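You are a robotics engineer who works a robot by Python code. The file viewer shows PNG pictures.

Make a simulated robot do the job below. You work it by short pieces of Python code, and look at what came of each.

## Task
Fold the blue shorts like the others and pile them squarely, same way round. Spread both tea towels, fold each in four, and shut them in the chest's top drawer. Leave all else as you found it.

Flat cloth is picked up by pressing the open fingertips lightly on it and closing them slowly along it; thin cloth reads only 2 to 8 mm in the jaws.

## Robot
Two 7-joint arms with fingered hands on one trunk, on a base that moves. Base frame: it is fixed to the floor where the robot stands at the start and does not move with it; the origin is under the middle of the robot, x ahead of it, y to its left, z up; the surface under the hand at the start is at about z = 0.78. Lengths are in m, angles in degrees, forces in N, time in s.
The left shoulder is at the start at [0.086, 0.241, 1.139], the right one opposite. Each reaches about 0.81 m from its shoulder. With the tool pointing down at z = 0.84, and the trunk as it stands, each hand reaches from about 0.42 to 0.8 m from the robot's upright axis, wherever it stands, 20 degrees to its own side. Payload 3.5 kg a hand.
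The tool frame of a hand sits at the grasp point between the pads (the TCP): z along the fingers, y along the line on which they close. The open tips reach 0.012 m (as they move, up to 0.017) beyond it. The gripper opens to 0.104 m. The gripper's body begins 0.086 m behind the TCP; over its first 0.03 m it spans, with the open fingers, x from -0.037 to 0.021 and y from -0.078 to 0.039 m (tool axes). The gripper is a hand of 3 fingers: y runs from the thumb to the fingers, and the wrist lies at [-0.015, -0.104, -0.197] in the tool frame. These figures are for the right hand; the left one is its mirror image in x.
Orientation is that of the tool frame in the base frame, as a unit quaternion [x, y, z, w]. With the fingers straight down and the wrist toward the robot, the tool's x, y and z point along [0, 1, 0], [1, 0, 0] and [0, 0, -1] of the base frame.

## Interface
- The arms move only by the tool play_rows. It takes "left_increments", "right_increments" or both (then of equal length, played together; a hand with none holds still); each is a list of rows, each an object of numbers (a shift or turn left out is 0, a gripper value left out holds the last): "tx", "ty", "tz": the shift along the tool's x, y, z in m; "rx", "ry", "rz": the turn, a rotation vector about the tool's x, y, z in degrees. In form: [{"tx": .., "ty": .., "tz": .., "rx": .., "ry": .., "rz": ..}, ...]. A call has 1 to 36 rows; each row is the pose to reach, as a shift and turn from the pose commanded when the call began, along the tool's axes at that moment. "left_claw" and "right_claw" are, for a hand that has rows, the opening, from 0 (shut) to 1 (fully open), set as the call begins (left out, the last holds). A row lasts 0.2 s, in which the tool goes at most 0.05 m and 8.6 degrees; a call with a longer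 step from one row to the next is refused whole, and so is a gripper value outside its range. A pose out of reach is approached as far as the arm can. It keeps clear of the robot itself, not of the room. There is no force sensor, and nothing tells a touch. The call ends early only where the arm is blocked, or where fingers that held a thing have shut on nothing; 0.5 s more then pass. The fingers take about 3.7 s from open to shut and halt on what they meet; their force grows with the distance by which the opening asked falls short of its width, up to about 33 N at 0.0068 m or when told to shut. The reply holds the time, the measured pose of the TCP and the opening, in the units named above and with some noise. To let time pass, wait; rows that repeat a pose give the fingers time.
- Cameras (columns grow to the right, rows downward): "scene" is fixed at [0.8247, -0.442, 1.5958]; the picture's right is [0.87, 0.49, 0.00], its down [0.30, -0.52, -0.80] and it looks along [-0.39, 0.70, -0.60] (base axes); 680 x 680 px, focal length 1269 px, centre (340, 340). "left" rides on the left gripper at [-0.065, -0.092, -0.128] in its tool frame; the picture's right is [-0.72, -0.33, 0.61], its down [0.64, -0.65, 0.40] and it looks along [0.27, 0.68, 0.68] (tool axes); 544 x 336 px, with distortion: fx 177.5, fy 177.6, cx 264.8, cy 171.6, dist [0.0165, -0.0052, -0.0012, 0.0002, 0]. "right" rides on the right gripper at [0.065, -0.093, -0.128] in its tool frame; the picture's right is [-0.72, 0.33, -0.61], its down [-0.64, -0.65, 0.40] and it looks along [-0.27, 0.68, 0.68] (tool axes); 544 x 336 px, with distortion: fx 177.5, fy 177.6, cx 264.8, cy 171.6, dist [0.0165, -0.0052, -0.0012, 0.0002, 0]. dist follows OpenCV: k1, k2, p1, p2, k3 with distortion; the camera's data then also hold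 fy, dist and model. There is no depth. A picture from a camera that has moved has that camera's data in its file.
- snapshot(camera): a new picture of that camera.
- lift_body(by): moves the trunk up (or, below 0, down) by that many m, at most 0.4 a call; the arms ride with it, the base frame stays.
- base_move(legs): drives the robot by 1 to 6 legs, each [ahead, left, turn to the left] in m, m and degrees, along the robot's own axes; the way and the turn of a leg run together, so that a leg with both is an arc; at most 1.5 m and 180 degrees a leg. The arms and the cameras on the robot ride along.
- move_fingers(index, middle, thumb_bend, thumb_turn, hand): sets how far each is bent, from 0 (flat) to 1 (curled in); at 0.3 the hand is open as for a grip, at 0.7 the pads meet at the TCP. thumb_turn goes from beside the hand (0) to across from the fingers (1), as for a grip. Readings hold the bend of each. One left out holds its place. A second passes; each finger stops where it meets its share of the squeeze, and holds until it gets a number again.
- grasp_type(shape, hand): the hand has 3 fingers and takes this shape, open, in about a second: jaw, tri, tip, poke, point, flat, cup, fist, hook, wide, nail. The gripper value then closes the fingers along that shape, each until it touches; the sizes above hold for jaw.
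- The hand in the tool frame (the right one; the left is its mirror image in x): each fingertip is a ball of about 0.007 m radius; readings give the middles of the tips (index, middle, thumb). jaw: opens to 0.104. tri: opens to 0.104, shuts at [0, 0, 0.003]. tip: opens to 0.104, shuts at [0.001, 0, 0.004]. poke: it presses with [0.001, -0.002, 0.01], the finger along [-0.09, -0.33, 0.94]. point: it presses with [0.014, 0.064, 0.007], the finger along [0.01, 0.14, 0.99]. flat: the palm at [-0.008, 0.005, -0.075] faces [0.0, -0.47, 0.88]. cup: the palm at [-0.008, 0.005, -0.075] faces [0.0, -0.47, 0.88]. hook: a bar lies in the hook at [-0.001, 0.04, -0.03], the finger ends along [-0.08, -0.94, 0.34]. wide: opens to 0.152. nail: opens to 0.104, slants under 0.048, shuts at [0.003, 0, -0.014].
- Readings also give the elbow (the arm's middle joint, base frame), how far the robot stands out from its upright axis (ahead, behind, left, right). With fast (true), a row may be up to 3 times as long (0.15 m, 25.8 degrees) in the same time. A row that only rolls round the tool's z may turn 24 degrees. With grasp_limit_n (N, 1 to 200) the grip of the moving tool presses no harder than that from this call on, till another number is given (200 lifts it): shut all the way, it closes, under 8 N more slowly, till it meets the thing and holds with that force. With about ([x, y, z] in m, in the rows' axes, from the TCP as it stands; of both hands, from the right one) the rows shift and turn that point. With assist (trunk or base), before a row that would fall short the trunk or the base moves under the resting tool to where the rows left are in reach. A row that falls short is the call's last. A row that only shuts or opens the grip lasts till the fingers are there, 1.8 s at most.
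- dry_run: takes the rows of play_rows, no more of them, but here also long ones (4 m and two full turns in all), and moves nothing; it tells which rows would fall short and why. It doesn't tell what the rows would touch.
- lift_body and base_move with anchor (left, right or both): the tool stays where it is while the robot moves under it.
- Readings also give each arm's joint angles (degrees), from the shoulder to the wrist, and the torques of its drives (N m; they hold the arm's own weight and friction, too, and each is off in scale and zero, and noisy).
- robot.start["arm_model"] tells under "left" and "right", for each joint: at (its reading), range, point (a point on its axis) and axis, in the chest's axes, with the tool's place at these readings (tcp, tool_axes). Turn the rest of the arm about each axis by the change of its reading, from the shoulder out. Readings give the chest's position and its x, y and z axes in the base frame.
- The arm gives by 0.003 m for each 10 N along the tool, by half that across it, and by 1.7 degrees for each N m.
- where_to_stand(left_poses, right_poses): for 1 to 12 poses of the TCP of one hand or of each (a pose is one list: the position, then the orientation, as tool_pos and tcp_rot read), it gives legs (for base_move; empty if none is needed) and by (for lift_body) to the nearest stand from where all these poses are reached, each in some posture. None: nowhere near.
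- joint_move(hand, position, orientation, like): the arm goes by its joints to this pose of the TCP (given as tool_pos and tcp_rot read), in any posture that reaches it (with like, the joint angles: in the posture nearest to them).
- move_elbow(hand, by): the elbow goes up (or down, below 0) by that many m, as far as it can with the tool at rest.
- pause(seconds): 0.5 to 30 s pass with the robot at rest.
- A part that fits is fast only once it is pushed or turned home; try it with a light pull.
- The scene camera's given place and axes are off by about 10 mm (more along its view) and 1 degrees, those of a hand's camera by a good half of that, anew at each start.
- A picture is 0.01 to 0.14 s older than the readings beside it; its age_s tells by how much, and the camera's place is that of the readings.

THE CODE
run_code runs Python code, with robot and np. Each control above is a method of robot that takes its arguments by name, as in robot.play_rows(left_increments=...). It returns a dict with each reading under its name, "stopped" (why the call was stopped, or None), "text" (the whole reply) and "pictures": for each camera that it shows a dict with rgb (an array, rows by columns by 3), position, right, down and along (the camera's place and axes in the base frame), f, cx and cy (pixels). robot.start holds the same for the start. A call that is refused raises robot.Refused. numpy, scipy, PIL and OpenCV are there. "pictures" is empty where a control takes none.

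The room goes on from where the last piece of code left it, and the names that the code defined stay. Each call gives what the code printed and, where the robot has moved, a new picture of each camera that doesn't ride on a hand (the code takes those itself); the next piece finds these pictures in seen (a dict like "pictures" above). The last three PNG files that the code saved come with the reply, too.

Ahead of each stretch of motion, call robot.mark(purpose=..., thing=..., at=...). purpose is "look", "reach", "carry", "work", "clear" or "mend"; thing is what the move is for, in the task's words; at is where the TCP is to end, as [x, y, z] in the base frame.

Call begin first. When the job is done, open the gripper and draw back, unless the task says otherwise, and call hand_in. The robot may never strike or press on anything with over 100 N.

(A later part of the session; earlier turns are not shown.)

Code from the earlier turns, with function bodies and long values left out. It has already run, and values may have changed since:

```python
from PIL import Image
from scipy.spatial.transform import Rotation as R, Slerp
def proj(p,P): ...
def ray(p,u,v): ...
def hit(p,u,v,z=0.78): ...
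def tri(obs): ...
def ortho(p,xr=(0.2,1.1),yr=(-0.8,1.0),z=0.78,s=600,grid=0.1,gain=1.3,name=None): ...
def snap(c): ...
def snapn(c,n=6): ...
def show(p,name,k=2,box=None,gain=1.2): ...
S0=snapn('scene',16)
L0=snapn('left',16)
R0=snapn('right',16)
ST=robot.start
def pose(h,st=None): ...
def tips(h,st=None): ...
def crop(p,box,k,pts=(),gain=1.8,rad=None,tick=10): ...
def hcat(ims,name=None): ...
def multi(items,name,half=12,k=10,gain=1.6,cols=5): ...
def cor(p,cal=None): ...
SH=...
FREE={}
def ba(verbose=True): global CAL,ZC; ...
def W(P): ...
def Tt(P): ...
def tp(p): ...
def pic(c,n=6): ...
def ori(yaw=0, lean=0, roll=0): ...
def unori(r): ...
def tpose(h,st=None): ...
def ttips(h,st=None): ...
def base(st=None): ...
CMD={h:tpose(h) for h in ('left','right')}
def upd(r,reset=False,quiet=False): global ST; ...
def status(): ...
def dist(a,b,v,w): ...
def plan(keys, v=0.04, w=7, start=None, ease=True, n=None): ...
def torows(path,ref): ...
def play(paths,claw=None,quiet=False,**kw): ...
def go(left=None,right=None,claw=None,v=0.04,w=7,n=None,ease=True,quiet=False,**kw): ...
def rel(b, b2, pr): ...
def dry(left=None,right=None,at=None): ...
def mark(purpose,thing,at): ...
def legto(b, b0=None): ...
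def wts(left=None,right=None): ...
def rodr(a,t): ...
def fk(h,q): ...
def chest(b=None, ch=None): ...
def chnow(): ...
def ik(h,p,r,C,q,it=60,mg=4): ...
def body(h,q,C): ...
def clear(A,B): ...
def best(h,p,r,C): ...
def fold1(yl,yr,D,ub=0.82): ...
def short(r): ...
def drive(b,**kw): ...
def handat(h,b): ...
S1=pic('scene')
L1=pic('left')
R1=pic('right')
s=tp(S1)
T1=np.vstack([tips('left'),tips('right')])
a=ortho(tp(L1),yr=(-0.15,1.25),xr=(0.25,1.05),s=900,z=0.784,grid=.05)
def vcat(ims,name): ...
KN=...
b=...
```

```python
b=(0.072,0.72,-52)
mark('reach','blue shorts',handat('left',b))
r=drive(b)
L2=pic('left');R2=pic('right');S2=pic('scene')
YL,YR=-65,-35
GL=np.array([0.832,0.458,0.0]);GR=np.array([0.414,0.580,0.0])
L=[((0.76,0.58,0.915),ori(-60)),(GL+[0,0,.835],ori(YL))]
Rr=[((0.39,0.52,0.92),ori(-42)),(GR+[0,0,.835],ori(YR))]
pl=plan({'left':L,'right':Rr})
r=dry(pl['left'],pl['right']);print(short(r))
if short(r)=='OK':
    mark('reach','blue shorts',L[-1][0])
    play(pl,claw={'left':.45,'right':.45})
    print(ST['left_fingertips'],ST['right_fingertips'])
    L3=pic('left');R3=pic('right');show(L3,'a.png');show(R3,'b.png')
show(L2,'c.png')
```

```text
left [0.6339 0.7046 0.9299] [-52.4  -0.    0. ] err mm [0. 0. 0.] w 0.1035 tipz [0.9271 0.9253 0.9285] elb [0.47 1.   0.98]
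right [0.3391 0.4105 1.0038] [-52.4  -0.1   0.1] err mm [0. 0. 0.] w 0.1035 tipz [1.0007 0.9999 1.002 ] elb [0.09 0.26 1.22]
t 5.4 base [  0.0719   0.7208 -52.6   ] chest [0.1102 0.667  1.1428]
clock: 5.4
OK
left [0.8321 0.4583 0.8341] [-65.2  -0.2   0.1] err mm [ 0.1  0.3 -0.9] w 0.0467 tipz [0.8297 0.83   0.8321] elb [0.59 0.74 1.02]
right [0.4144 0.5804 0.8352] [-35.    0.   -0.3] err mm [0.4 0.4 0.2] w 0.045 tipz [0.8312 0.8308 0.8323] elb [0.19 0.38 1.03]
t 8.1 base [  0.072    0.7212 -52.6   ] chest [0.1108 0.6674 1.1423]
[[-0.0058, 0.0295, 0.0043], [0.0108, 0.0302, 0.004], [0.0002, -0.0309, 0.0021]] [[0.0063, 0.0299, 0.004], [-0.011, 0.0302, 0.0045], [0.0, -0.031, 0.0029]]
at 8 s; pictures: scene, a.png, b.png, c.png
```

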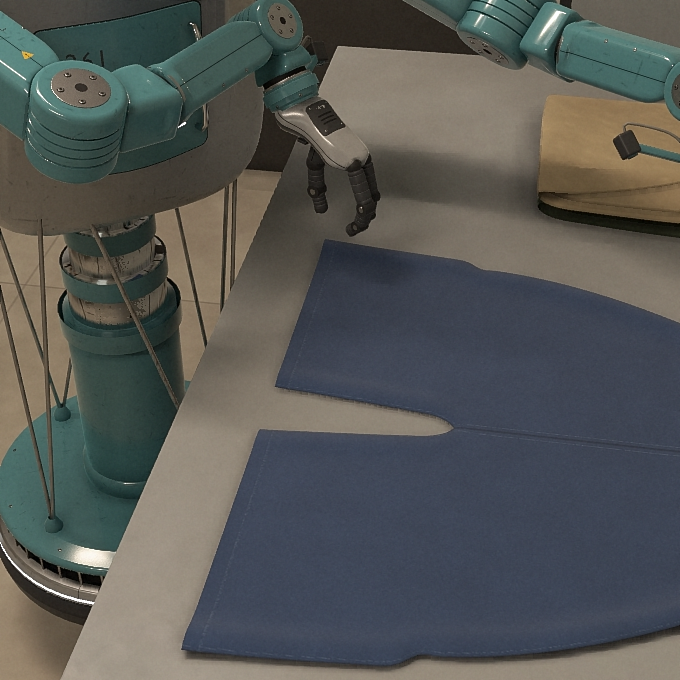

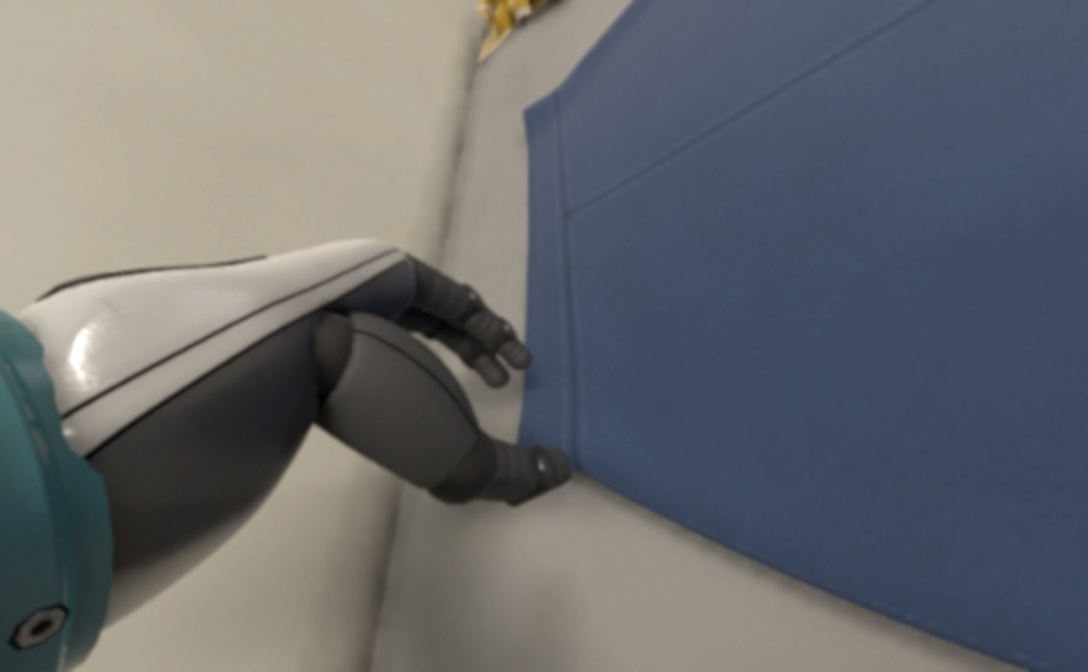

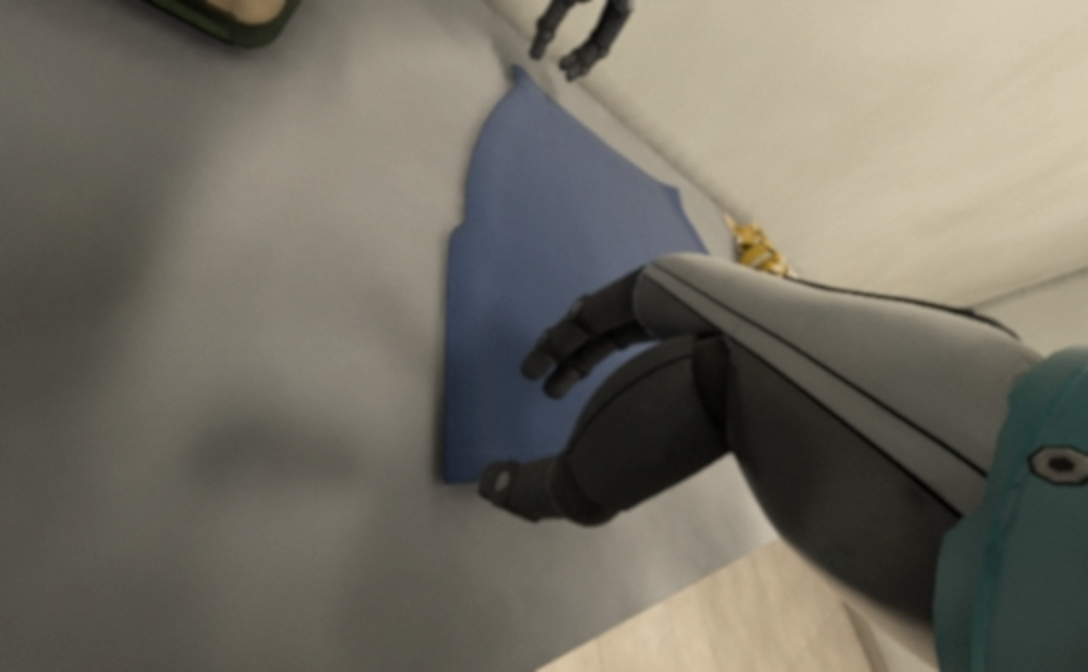

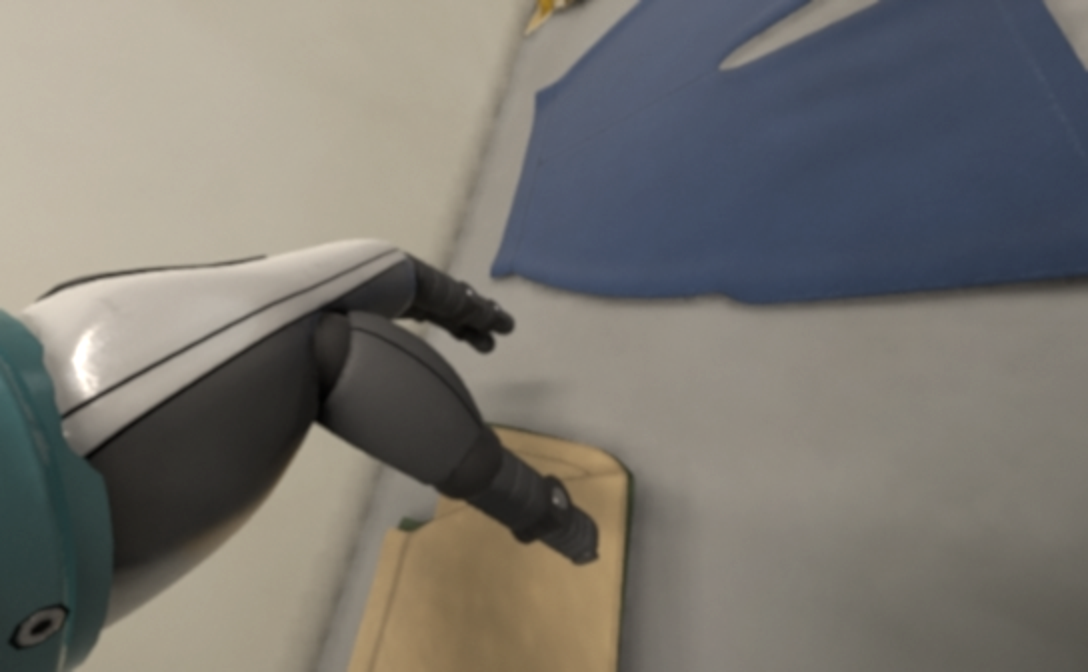

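```python
def jac(h,st=None):
    st=st or ST;x,Rm,Ps,As=fk(h,st[h+'_joint angles']);C=chest()
    return np.vstack([C[1]@np.cross(As,x-Ps).T,C[1]@As.T])
def force(h,st0):
    d=np.array(ST[h+'_joint torques'])-st0[h+'_joint torques'];J=jac(h)[:3]
    return np.round(-np.linalg.lstsq(J.T,d,rcond=None)[0],1)
def info(hs=('left','right'),st0=None):
    for h in hs:
        p,r=tpose(h);print(' ',h,'cmdz %.4f'%CMD[h][0][2],'err',np.round((p-CMD[h][0])*1000,1),'w',ST[h+'_grip_width'],'tips',np.round(np.array(ST[h+'_fingertips'])[:,1:]*1000,1).tolist(),'low',np.round(ttips(h)[:,2]-.007,4),'F',force(h,st0) if st0 else '')
GL=np.array([0.834,0.452,0.0]);GR=np.array([0.419,0.576,0.0])
mark('reach','blue shorts',GL+[0,0,.792])
go([(GL+[0,0,.798],ori(YL))],[(GR+[0,0,.798],ori(YR))],v=0.015,quiet=True);st0=ST;info()
go([(GL+[0,0,.793],ori(YL))],[(GR+[0,0,.793],ori(YR))],n=2,quiet=True);info(st0=st0)
L4=pic('left');R4=pic('right');hcat([crop(L4,(200,130,340,280),5,tick=0),crop(R4,(200,130,340,280),5,tick=0)],'a.png')
```

```text
left cmdz 0.7980 err [ 0.5  0.7 -0.1] w 0.0467 tips [[29.5, 4.3], [30.2, 4.0], [-30.9, 2.1]] low [0.7866 0.7869 0.7888] F 
  right cmdz 0.7980 err [ 0.2  0.6 -0.2] w 0.045 tips [[29.9, 4.0], [30.2, 4.5], [-31.0, 2.9]] low [0.7868 0.7864 0.7879] F 
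  left cmdz 0.7930 err [0.3 0.8 1.1] w 0.0467 tips [[29.5, 4.3], [30.2, 4.0], [-30.9, 2.1]] low [0.7828 0.7831 0.785 ] F [-0.  -0.4  1.7]
  right cmdz 0.7930 err [0.2 0.4 0.8] w 0.045 tips [[29.9, 4.0], [30.2, 4.5], [-31.0, 2.9]] low [0.7829 0.7824 0.7838] F [-1.6 -1.9  4.2]
at 10 s; pictures: scene, a.png
```

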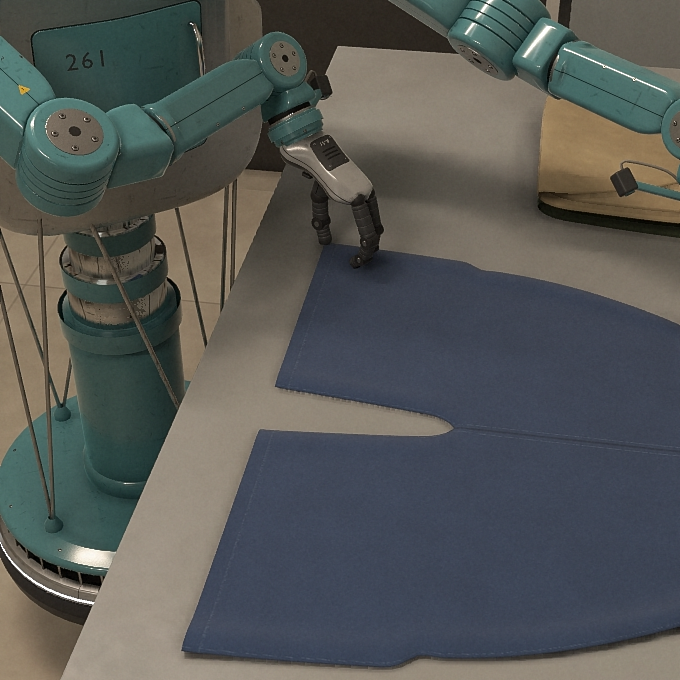

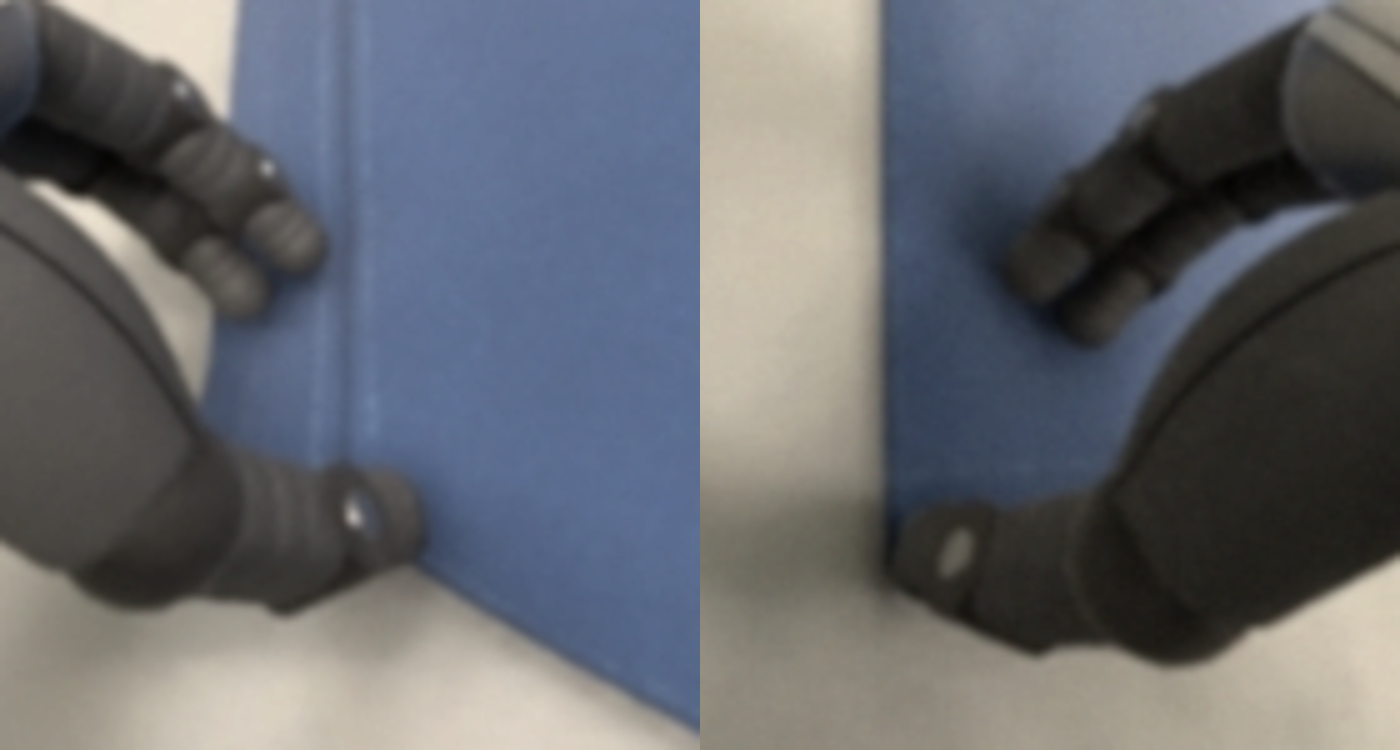

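```python
go([(GL+[0,0,.790],ori(YL))],[(GR+[0,0,.790],ori(YR))],n=2,quiet=True);info(st0=st0)
L4=pic('left');R4=pic('right');hcat([crop(L4,(200,130,340,280),5,tick=0),crop(R4,(200,130,340,280),5,tick=0)],'a.png')
```

```text
left cmdz 0.7900 err [0.7 0.1 3.2] w 0.0467 tips [[29.5, 4.3], [30.2, 4.0], [-30.9, 2.1]] low [0.782  0.7824 0.7839] F [ 0.4 -0.6  5.3]
  right cmdz 0.7900 err [0.1 0.7 3.1] w 0.046 tips [[29.9, 4.0], [30.2, 4.5], [-31.0, 2.9]] low [0.7822 0.7818 0.7831] F [-0.2 -2.7  7.5]
at 11 s; pictures: scene, a.png
```

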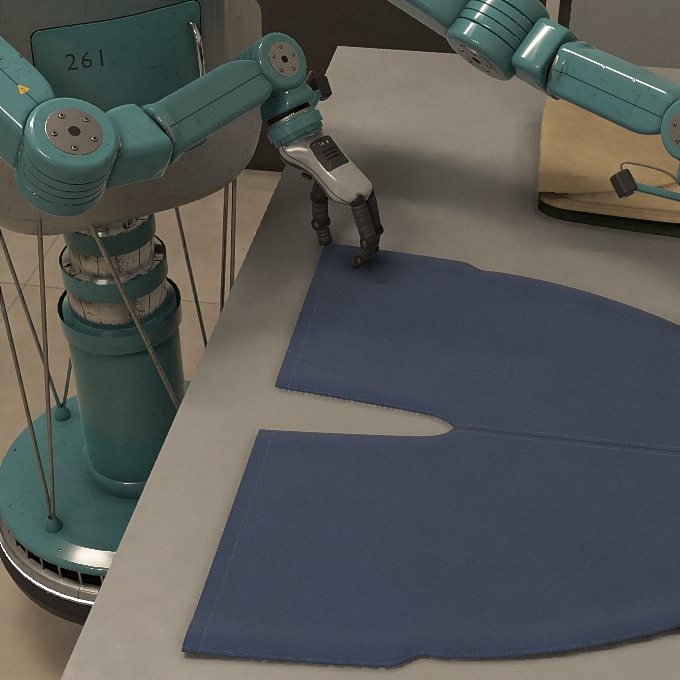

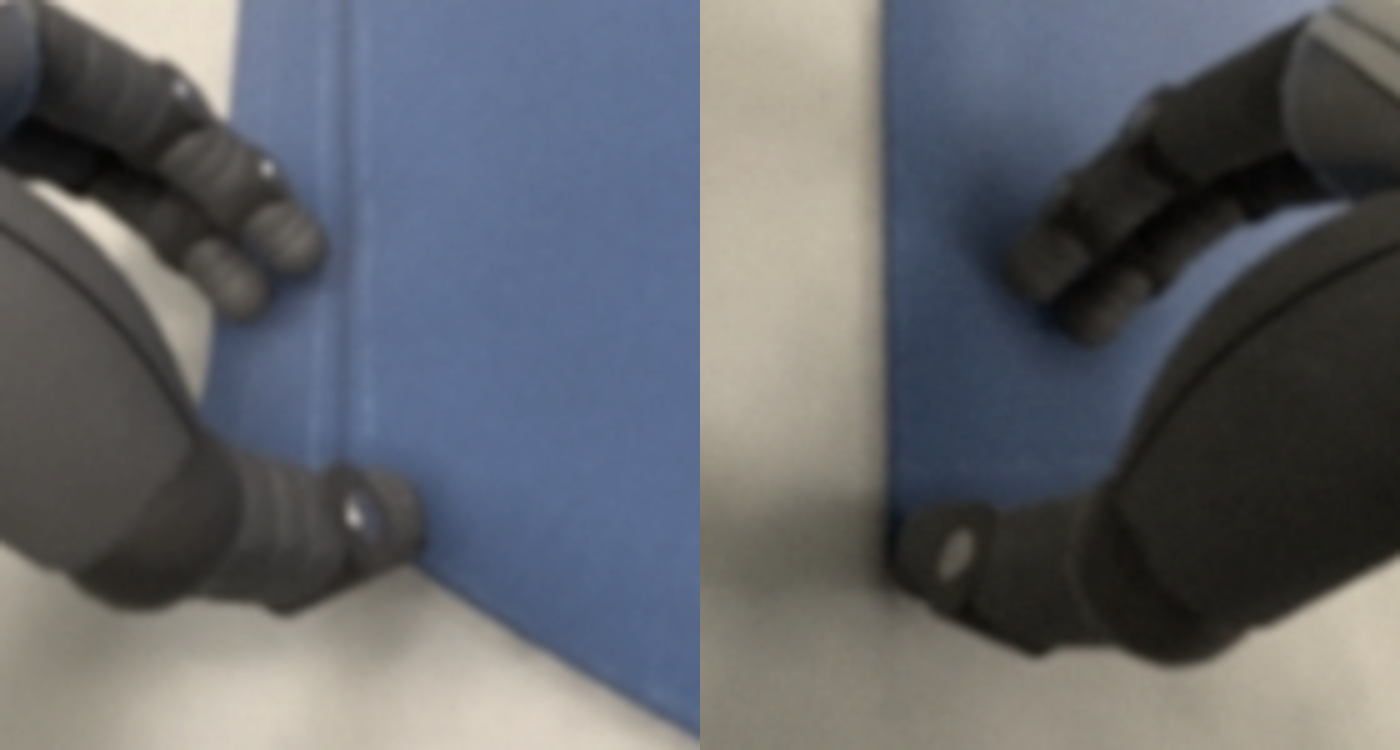

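```python
def hold(hs,claw,n=9,**kw): return play({h:[CMD[h]]*n for h in hs},claw={h:claw for h in hs},quiet=True,**kw)
def tipview(name='a.png',box=(170,110,370,310),k=4):
    global PL,PR
    PL=pic('left');PR=pic('right');hcat([crop(PL,box,k,tick=0),crop(PR,box,k,tick=0)],name)
mark('work','blue shorts',GL+[0,0,.792])
hold(['left','right'],0,n=9);info(st0=st0);print(ST['clock'])
tipview()
```

```text
left cmdz 0.7900 err [-0.3 -0.3  3.6] w 0.0 tips [[4.2, 3.8], [2.8, 2.5], [-11.6, 2.8]] low [0.7828 0.7841 0.7838] F [-1.6 -0.7  5.6]
  right cmdz 0.7900 err [0.6 0.3 3.5] w 0.001 tips [[12.7, 4.2], [13.2, 4.1], [-1.5, 2.9]] low [0.7824 0.7825 0.7836] F [ 0.5 -3.6 10.1]
15.7
at 16 s; pictures: scene, a.png
```

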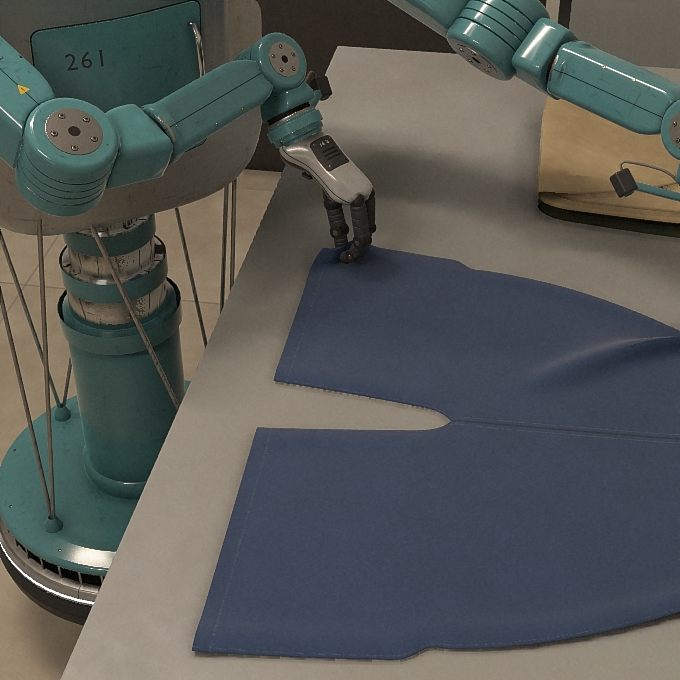

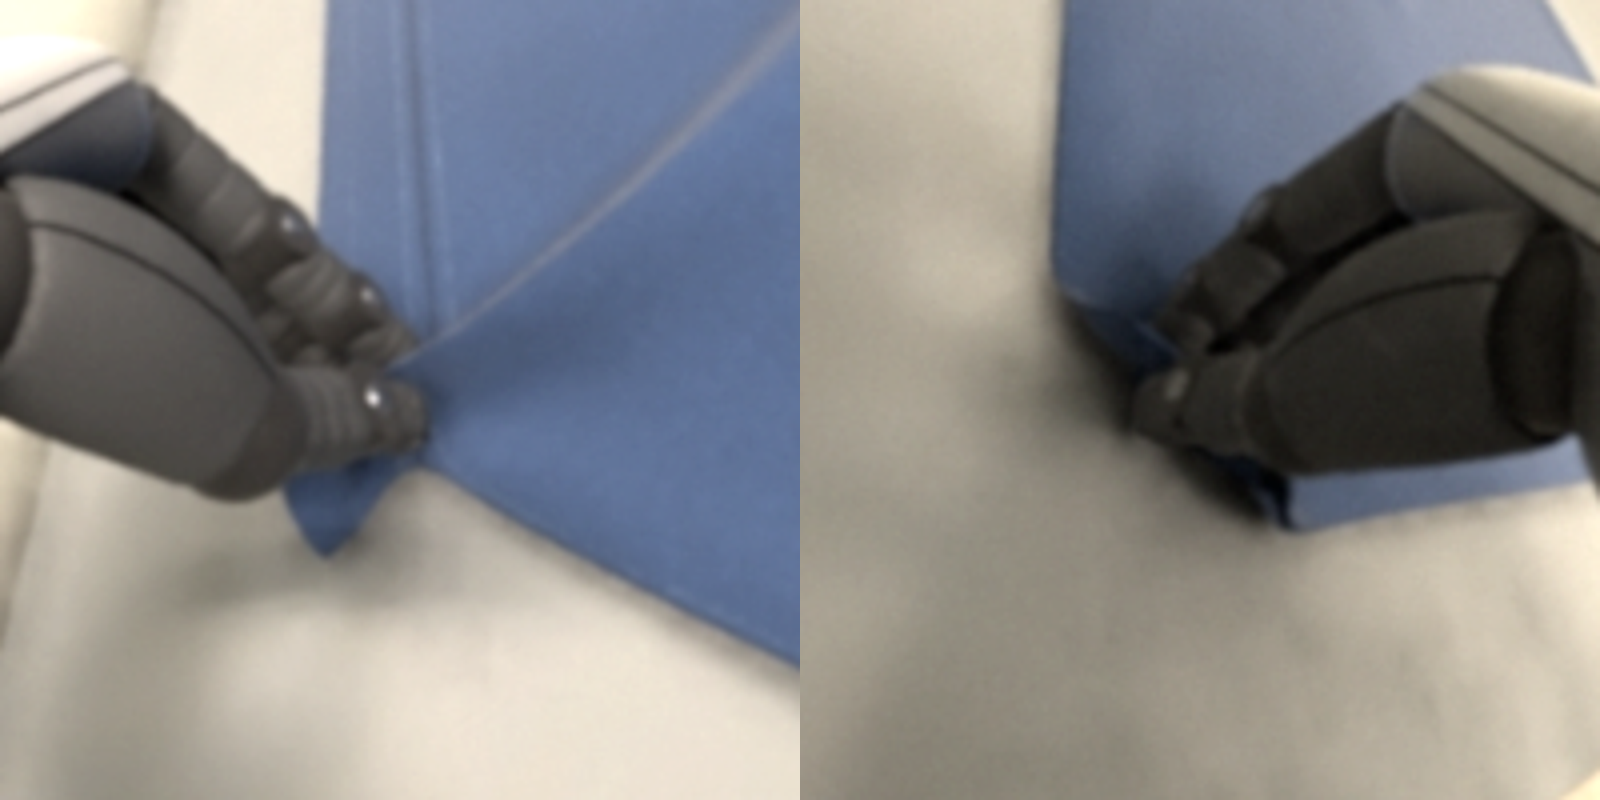

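```python
S5=pic('scene');s=tp(S5)
ortho(s,name='a.png',yr=(-0.15,0.75),xr=(0.3,0.95),s=1400,z=0.783,grid=.05)
ortho(tp(PL),name='b.png',yr=(-0.15,0.75),xr=(0.3,0.95),s=1400,z=0.787,grid=.05)
```

```text
at 16 s; pictures: a.png, b.png
```

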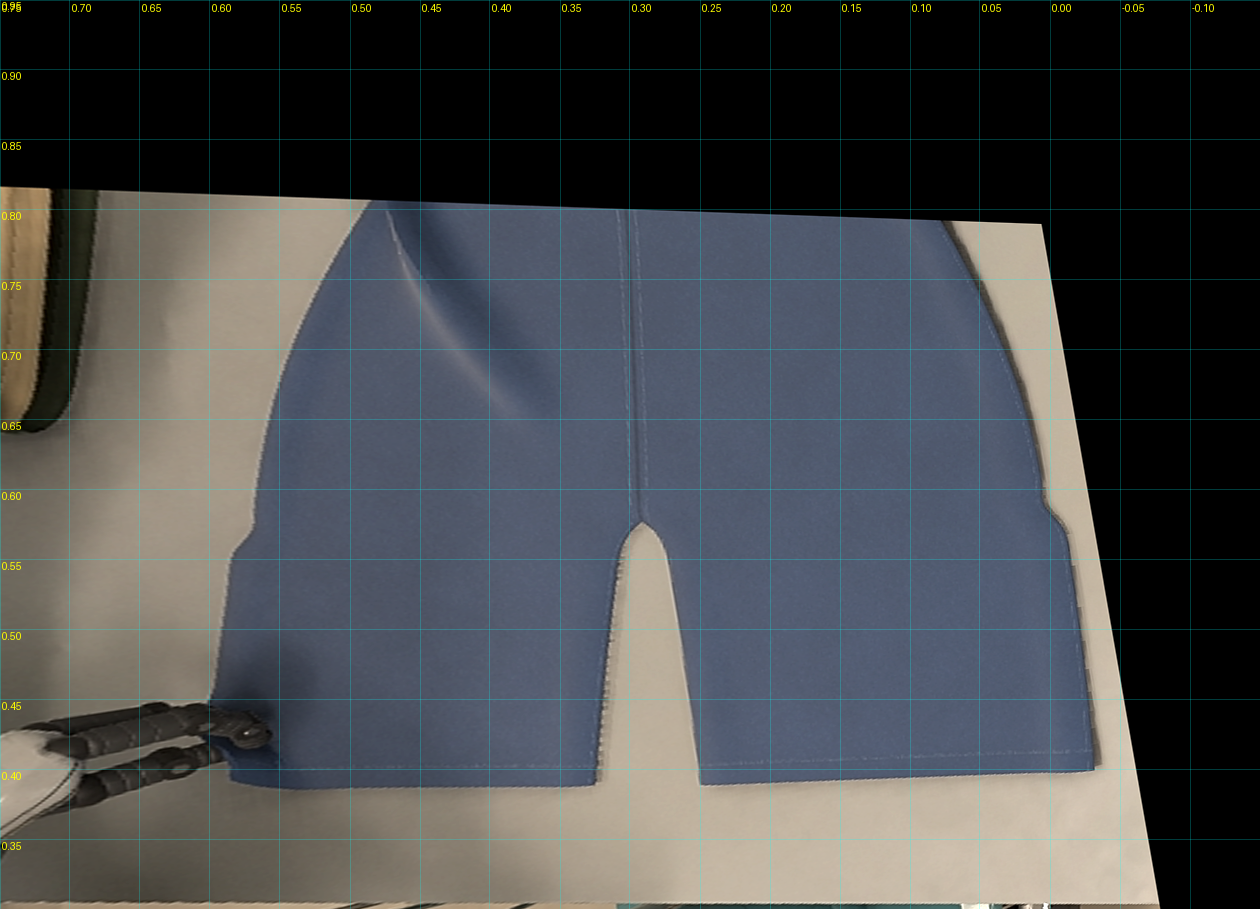

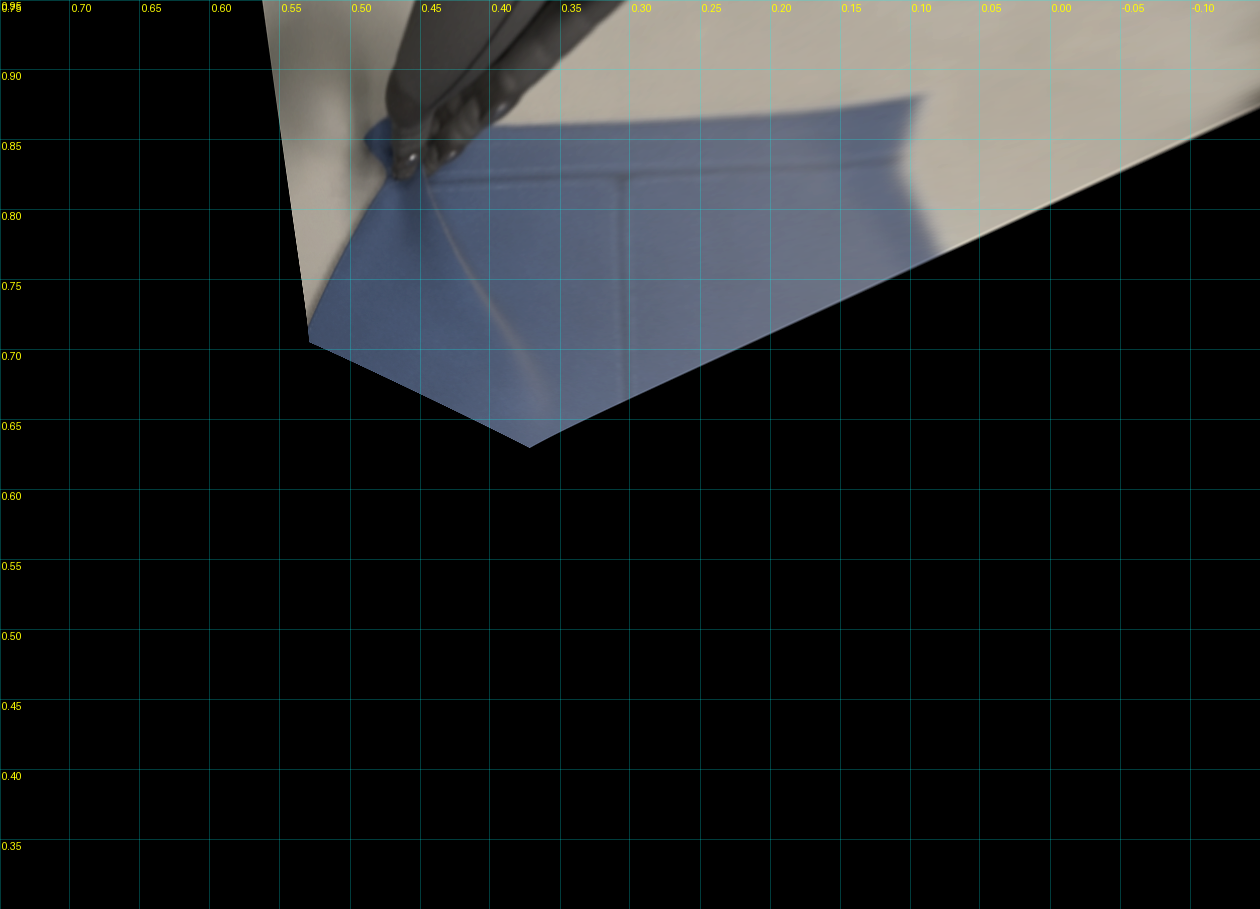

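```python
def rx(a): return R.from_euler('x',a,degrees=True)
def ry(a): return R.from_euler('y',a,degrees=True)
def rz(a): return R.from_euler('z',a,degrees=True)
D=0.25
L=[((0.834,0.447,0.812),ori(YL),0.015),((0.836,0.425,0.865),ori(YL))]
Rr=[((0.421,0.562,0.825),ori(YR),0.015),((0.432,0.415,0.975),rx(12)*ori(YR))]
L2_=[((0.845,0.155+D,0.812),rx(8)*ori(YL))];R2_=[((0.446,0.008+D,0.815),rx(35)*ori(YR))]
pl=plan({'left':L,'right':Rr},v=0.03)
r=dry(pl['left']+L2_,pl['right']+R2_);print(short(r))
mark('work','blue shorts',L[-1][0])
r=dry(pl['left'],pl['right'])
if short(r)=='OK': play(pl)
tipview(box=(100,40,440,336),k=2)
```

```text
l row 13 (row 13: the arm is stretched; short by 0.034 m and 5.0 degrees; the last pose is in reach with the trunk moved by -0.15 m
left [0.8364 0.4255 0.8648] [-65.1  -0.1   0. ] err mm [ 0.4  0.5 -0.2] w 0.0 tipz [0.861  0.8623 0.862 ] elb [0.58 0.7  1.05]
right [0.4325 0.4156 0.9758] [-35.5  -6.7  10. ] err mm [0.5 0.6 0.8] w 0.0005 tipz [0.971  0.9667 0.973 ] elb [0.11 0.26 1.13]
t 18.6 base [  0.072    0.7212 -52.6   ] chest [0.1104 0.6679 1.1435]
at 19 s; pictures: scene, a.png
```

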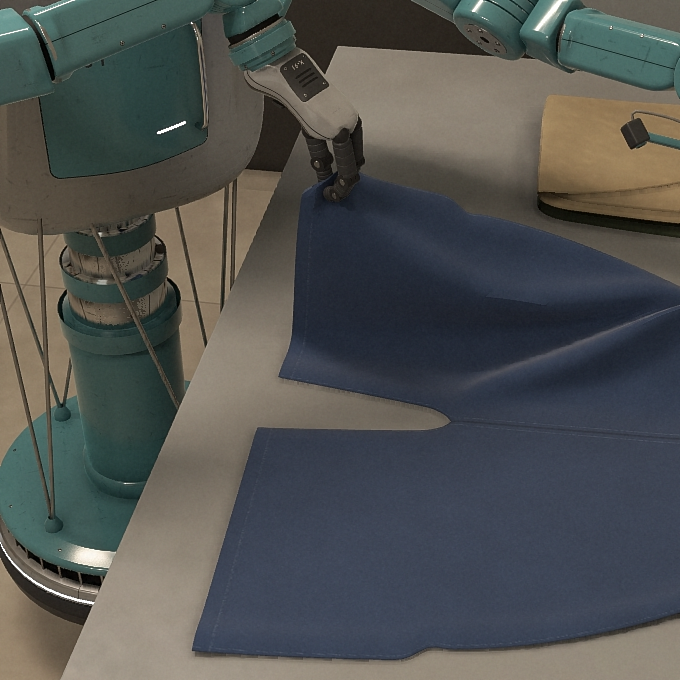

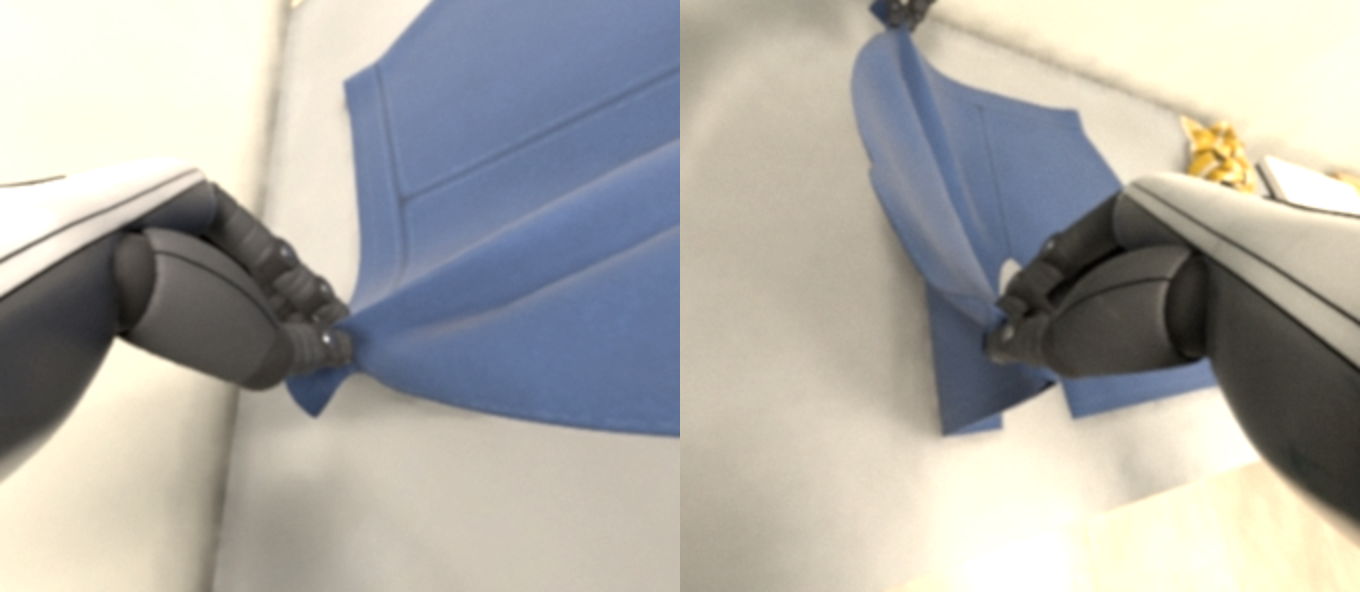

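```python
for D in (0.25,0.265,0.28):
  for o in (ori(YL),ori(-50),ori(-50,8),ori(YL,8)):
    r=dry([((0.843,0.157+D,0.812),o)],[((0.446,0.008+D,0.815),rx(45)*ori(YR))]);print(D,unori(o),short(r)[:90])
```

```text
0.25 [-65.  -0.   0.] l row 1 (row 1: the arm is stretched; short by 0.02 m and 0.0 degrees; the last pose is in
0.25 [-50.  -0.   0.] OK
0.25 [-50.   8.   0.] OK
0.25 [-65.   8.   0.] OK
0.265 [-65.  -0.   0.] l row 1 (row 1: the arm is stretched; short by 0.006 m and 0.0 degrees; the last pose is i
0.265 [-50.  -0.   0.] OK
0.265 [-50.   8.   0.] OK
0.265 [-65.   8.   0.] OK
0.28 [-65.  -0.   0.] OK
0.28 [-50.  -0.   0.] OK
0.28 [-50.   8.   0.] OK
0.28 [-65.   8.   0.] OK
at 19 s; pictures: scene
```

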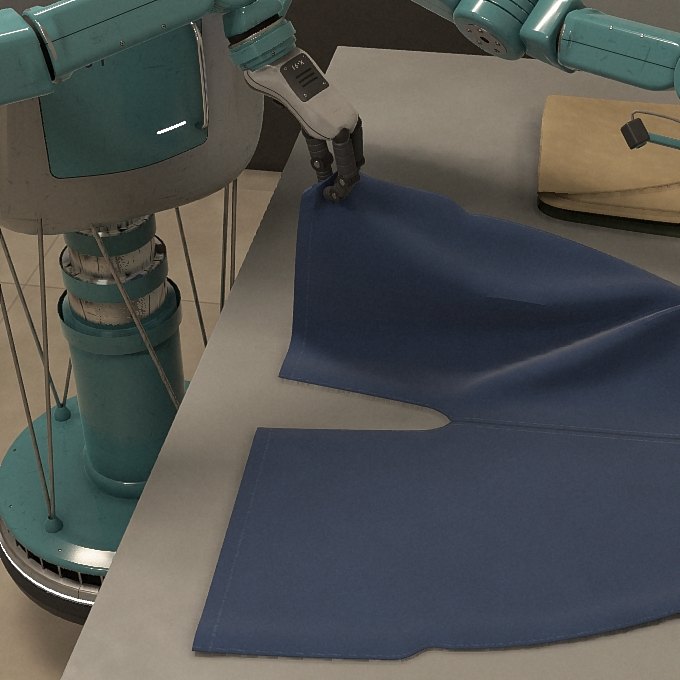

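```python
b=base()+[0,-0.25,0]
mark('work','blue shorts',handat('left',b))
r=drive(b)
tipview(box=(100,0,544,336),k=2)
```

```text
left [0.8301 0.1739 0.8647] [-65.3   0.    0.1] err mm [0. 0. 0.] w 0.0 tipz [0.8609 0.8622 0.8619] elb [0.58 0.45 1.05]
right [0.4263 0.1653 0.9754] [-35.6  -6.8   9.9] err mm [0. 0. 0.] w 0.0005 tipz [0.9705 0.9663 0.9726] elb [0.11 0.01 1.13]
t 21.5 base [  0.0658   0.4698 -52.7   ] chest [0.1048 0.4183 1.1436]
clock: 21.5
at 22 s; pictures: scene, a.png
```

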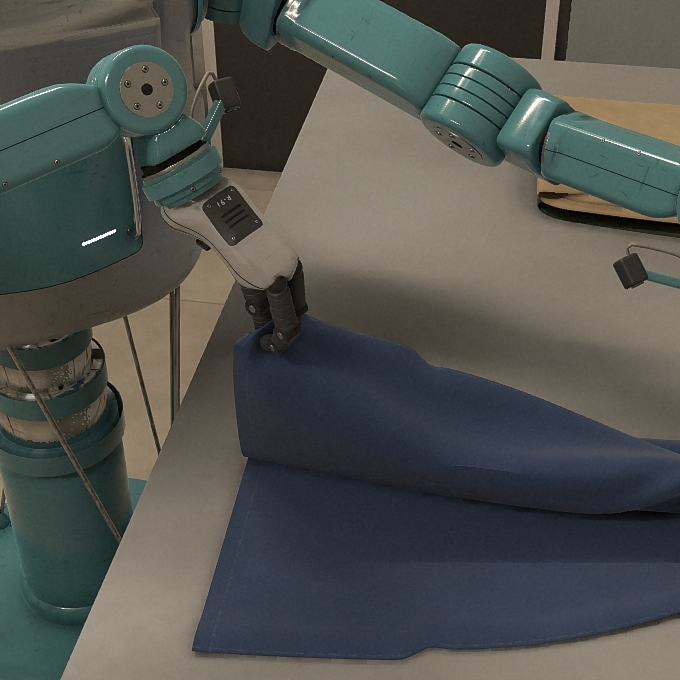

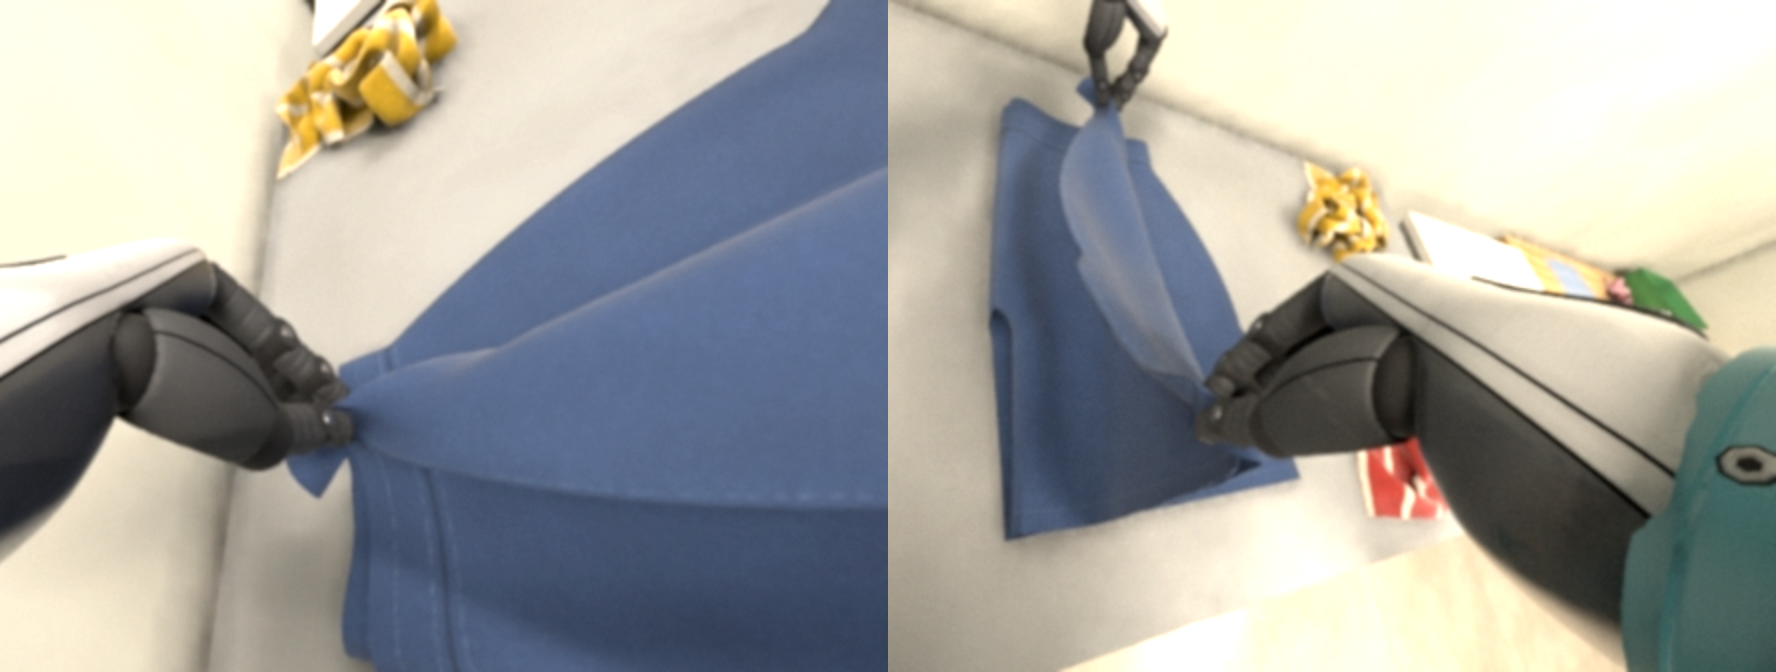

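```python
L=[((0.838,0.166,0.848),ori(-57)),((0.843,0.158,0.815),ori(-48))]
Rr=[((0.433,0.075,0.915),rx(42)*ori(YR)),((0.439,0.012,0.826),rx(62)*ori(YR))]
pl=plan({'left':L,'right':Rr},v=0.03)
r=dry(pl['left'],pl['right']);print(short(r),len(pl['left']))
if short(r)=='OK':
    mark('work','blue shorts',Rr[-1][0]);play(pl)
    tipview(box=(100,0,544,336),k=2)
```

```text
r row 9, 10 (row 9: joint 7 at its end (1 is at the shoulder); short by 0.008 m and 1.0 degrees; the last pose is in reach with the 10
at 22 s; pictures: scene
```

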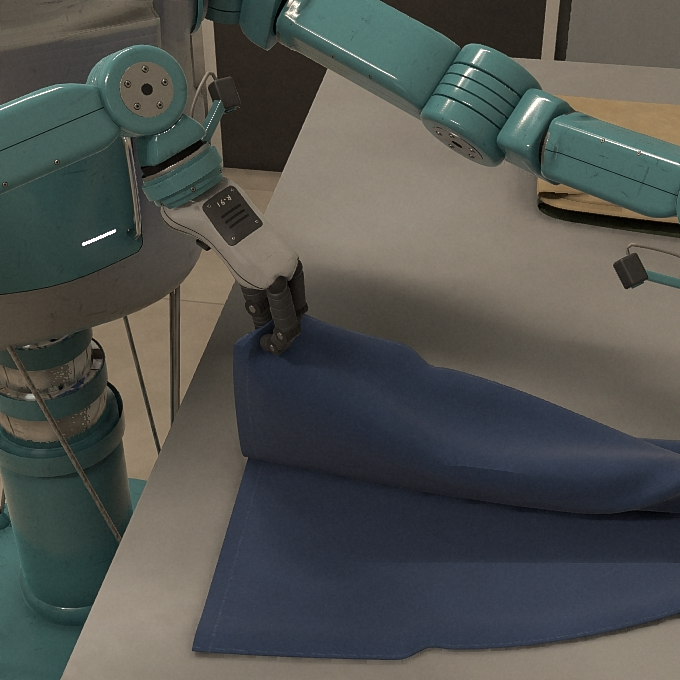

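```python
for a,y in ((60,-25),(55,-28),(50,-35),(45,-35)):
    Rr=[((0.433,0.075,0.915),rx(a*.68)*ori((y+YR)/2)),((0.439,0.012,0.824),rx(a)*ori(y))]
    pl=plan({'left':L,'right':Rr},v=0.03)
    r=dry(pl['left'],pl['right']);print(a,y,short(r),len(pl['left']))
    if short(r)=='OK':
        mark('work','blue shorts',Rr[-1][0]);play(pl)
        tipview(box=(100,0,544,336),k=2);break
```

```text
60 -25 r row 9, 10 (row 9: joint 7 at its end (1 is at the shoulder); short by 0.022 m and 4.0 degrees; the last pose is in reach with the 10
55 -28 r row 8, 9 (row 8: joint 7 at its end (1 is at the shoulder); short by 0.007 m and 1.0 degrees; the last pose is in reach with the  9
50 -35 OK 9
left [0.842  0.157  0.8145] [-48.   -0.1   0.1] err mm [-1.  -1.  -0.5] w 0.0 tipz [0.8105 0.812  0.8117] elb [0.56 0.41 1.05]
right [0.4387 0.0114 0.8241] [-47.7 -34.4  39.2] err mm [-0.3 -0.6  0.1] w 0.0005 tipz [0.8197 0.8079 0.8224] elb [0.11 0.04 1.04]
t 24.3 base [  0.0658   0.4695 -52.7   ] chest [0.1047 0.4177 1.1436]
at 24 s; pictures: scene, a.png
```

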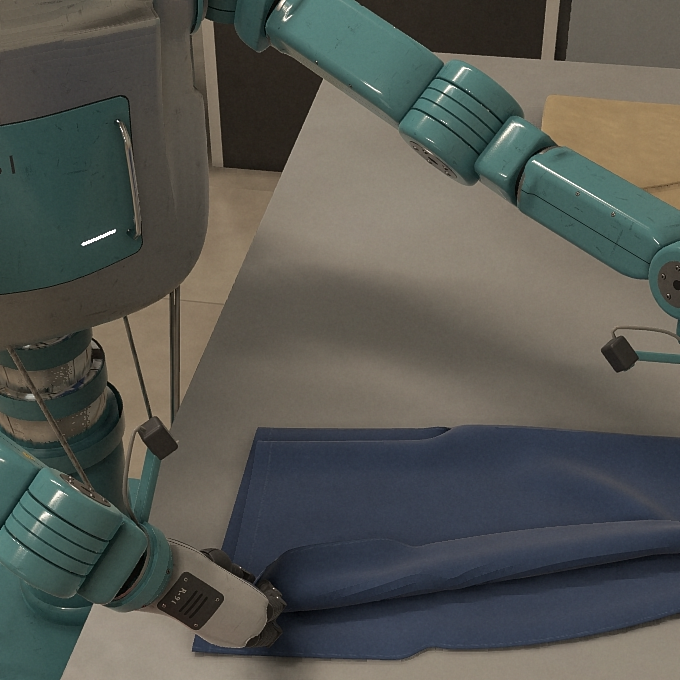

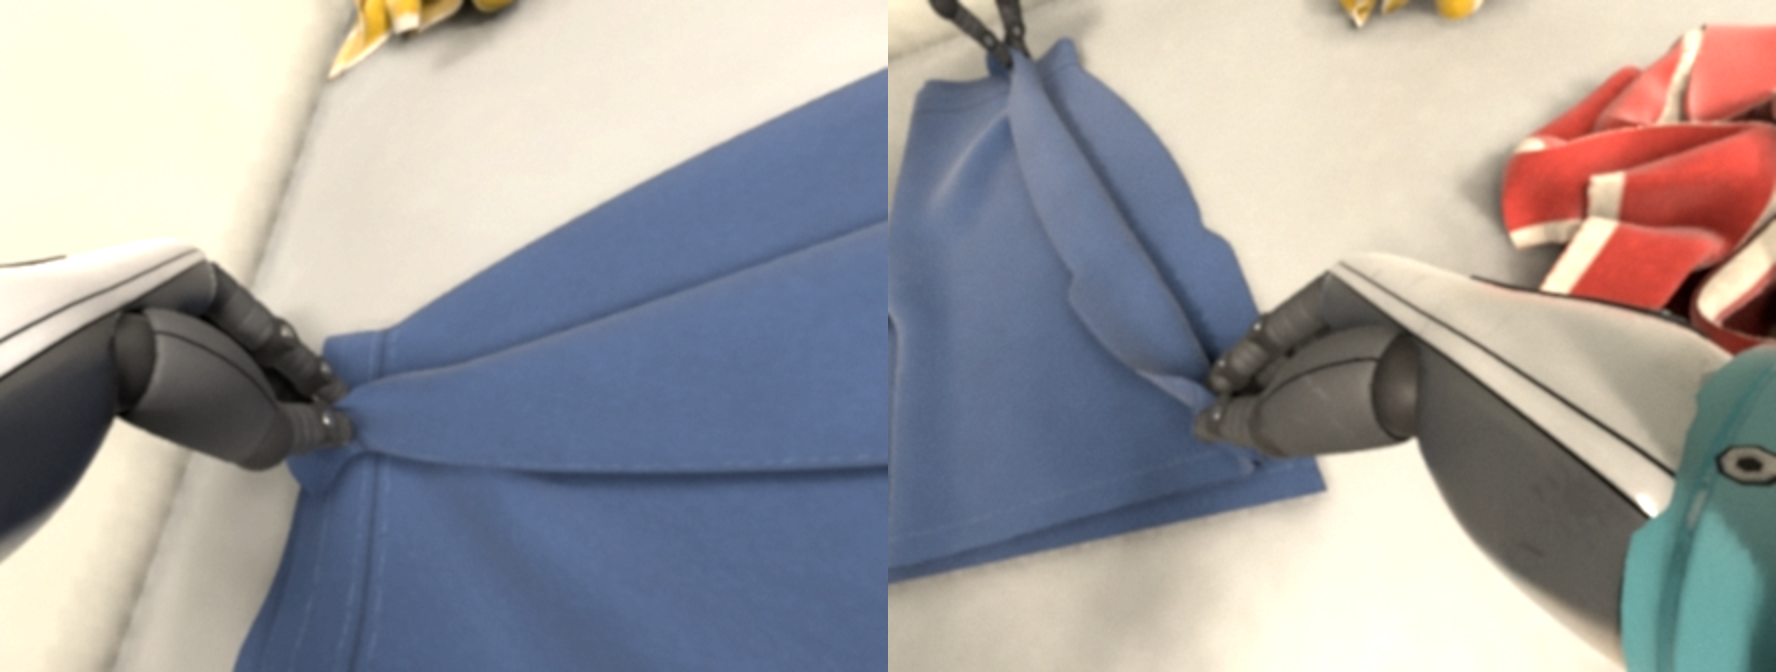

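```python
def top(name='b.png',z=0.787,yr=(-0.15,0.75),xr=(0.3,0.95),s=1400,cam='scene',p=None):
    global SS
    if p is None: p=SS=pic(cam)
    return ortho(tp(p),name=name,yr=yr,xr=xr,s=s,z=z,grid=.05,gain=1.6)
hcat([top(None,yr=(-0.15,0.4)),top(None,yr=(-0.15,0.4),p=PR)],'a.png')
top('b.png',yr=(-0.15,0.4),p=PL,z=.79)
```

```text
at 24 s; pictures: a.png, b.png
```

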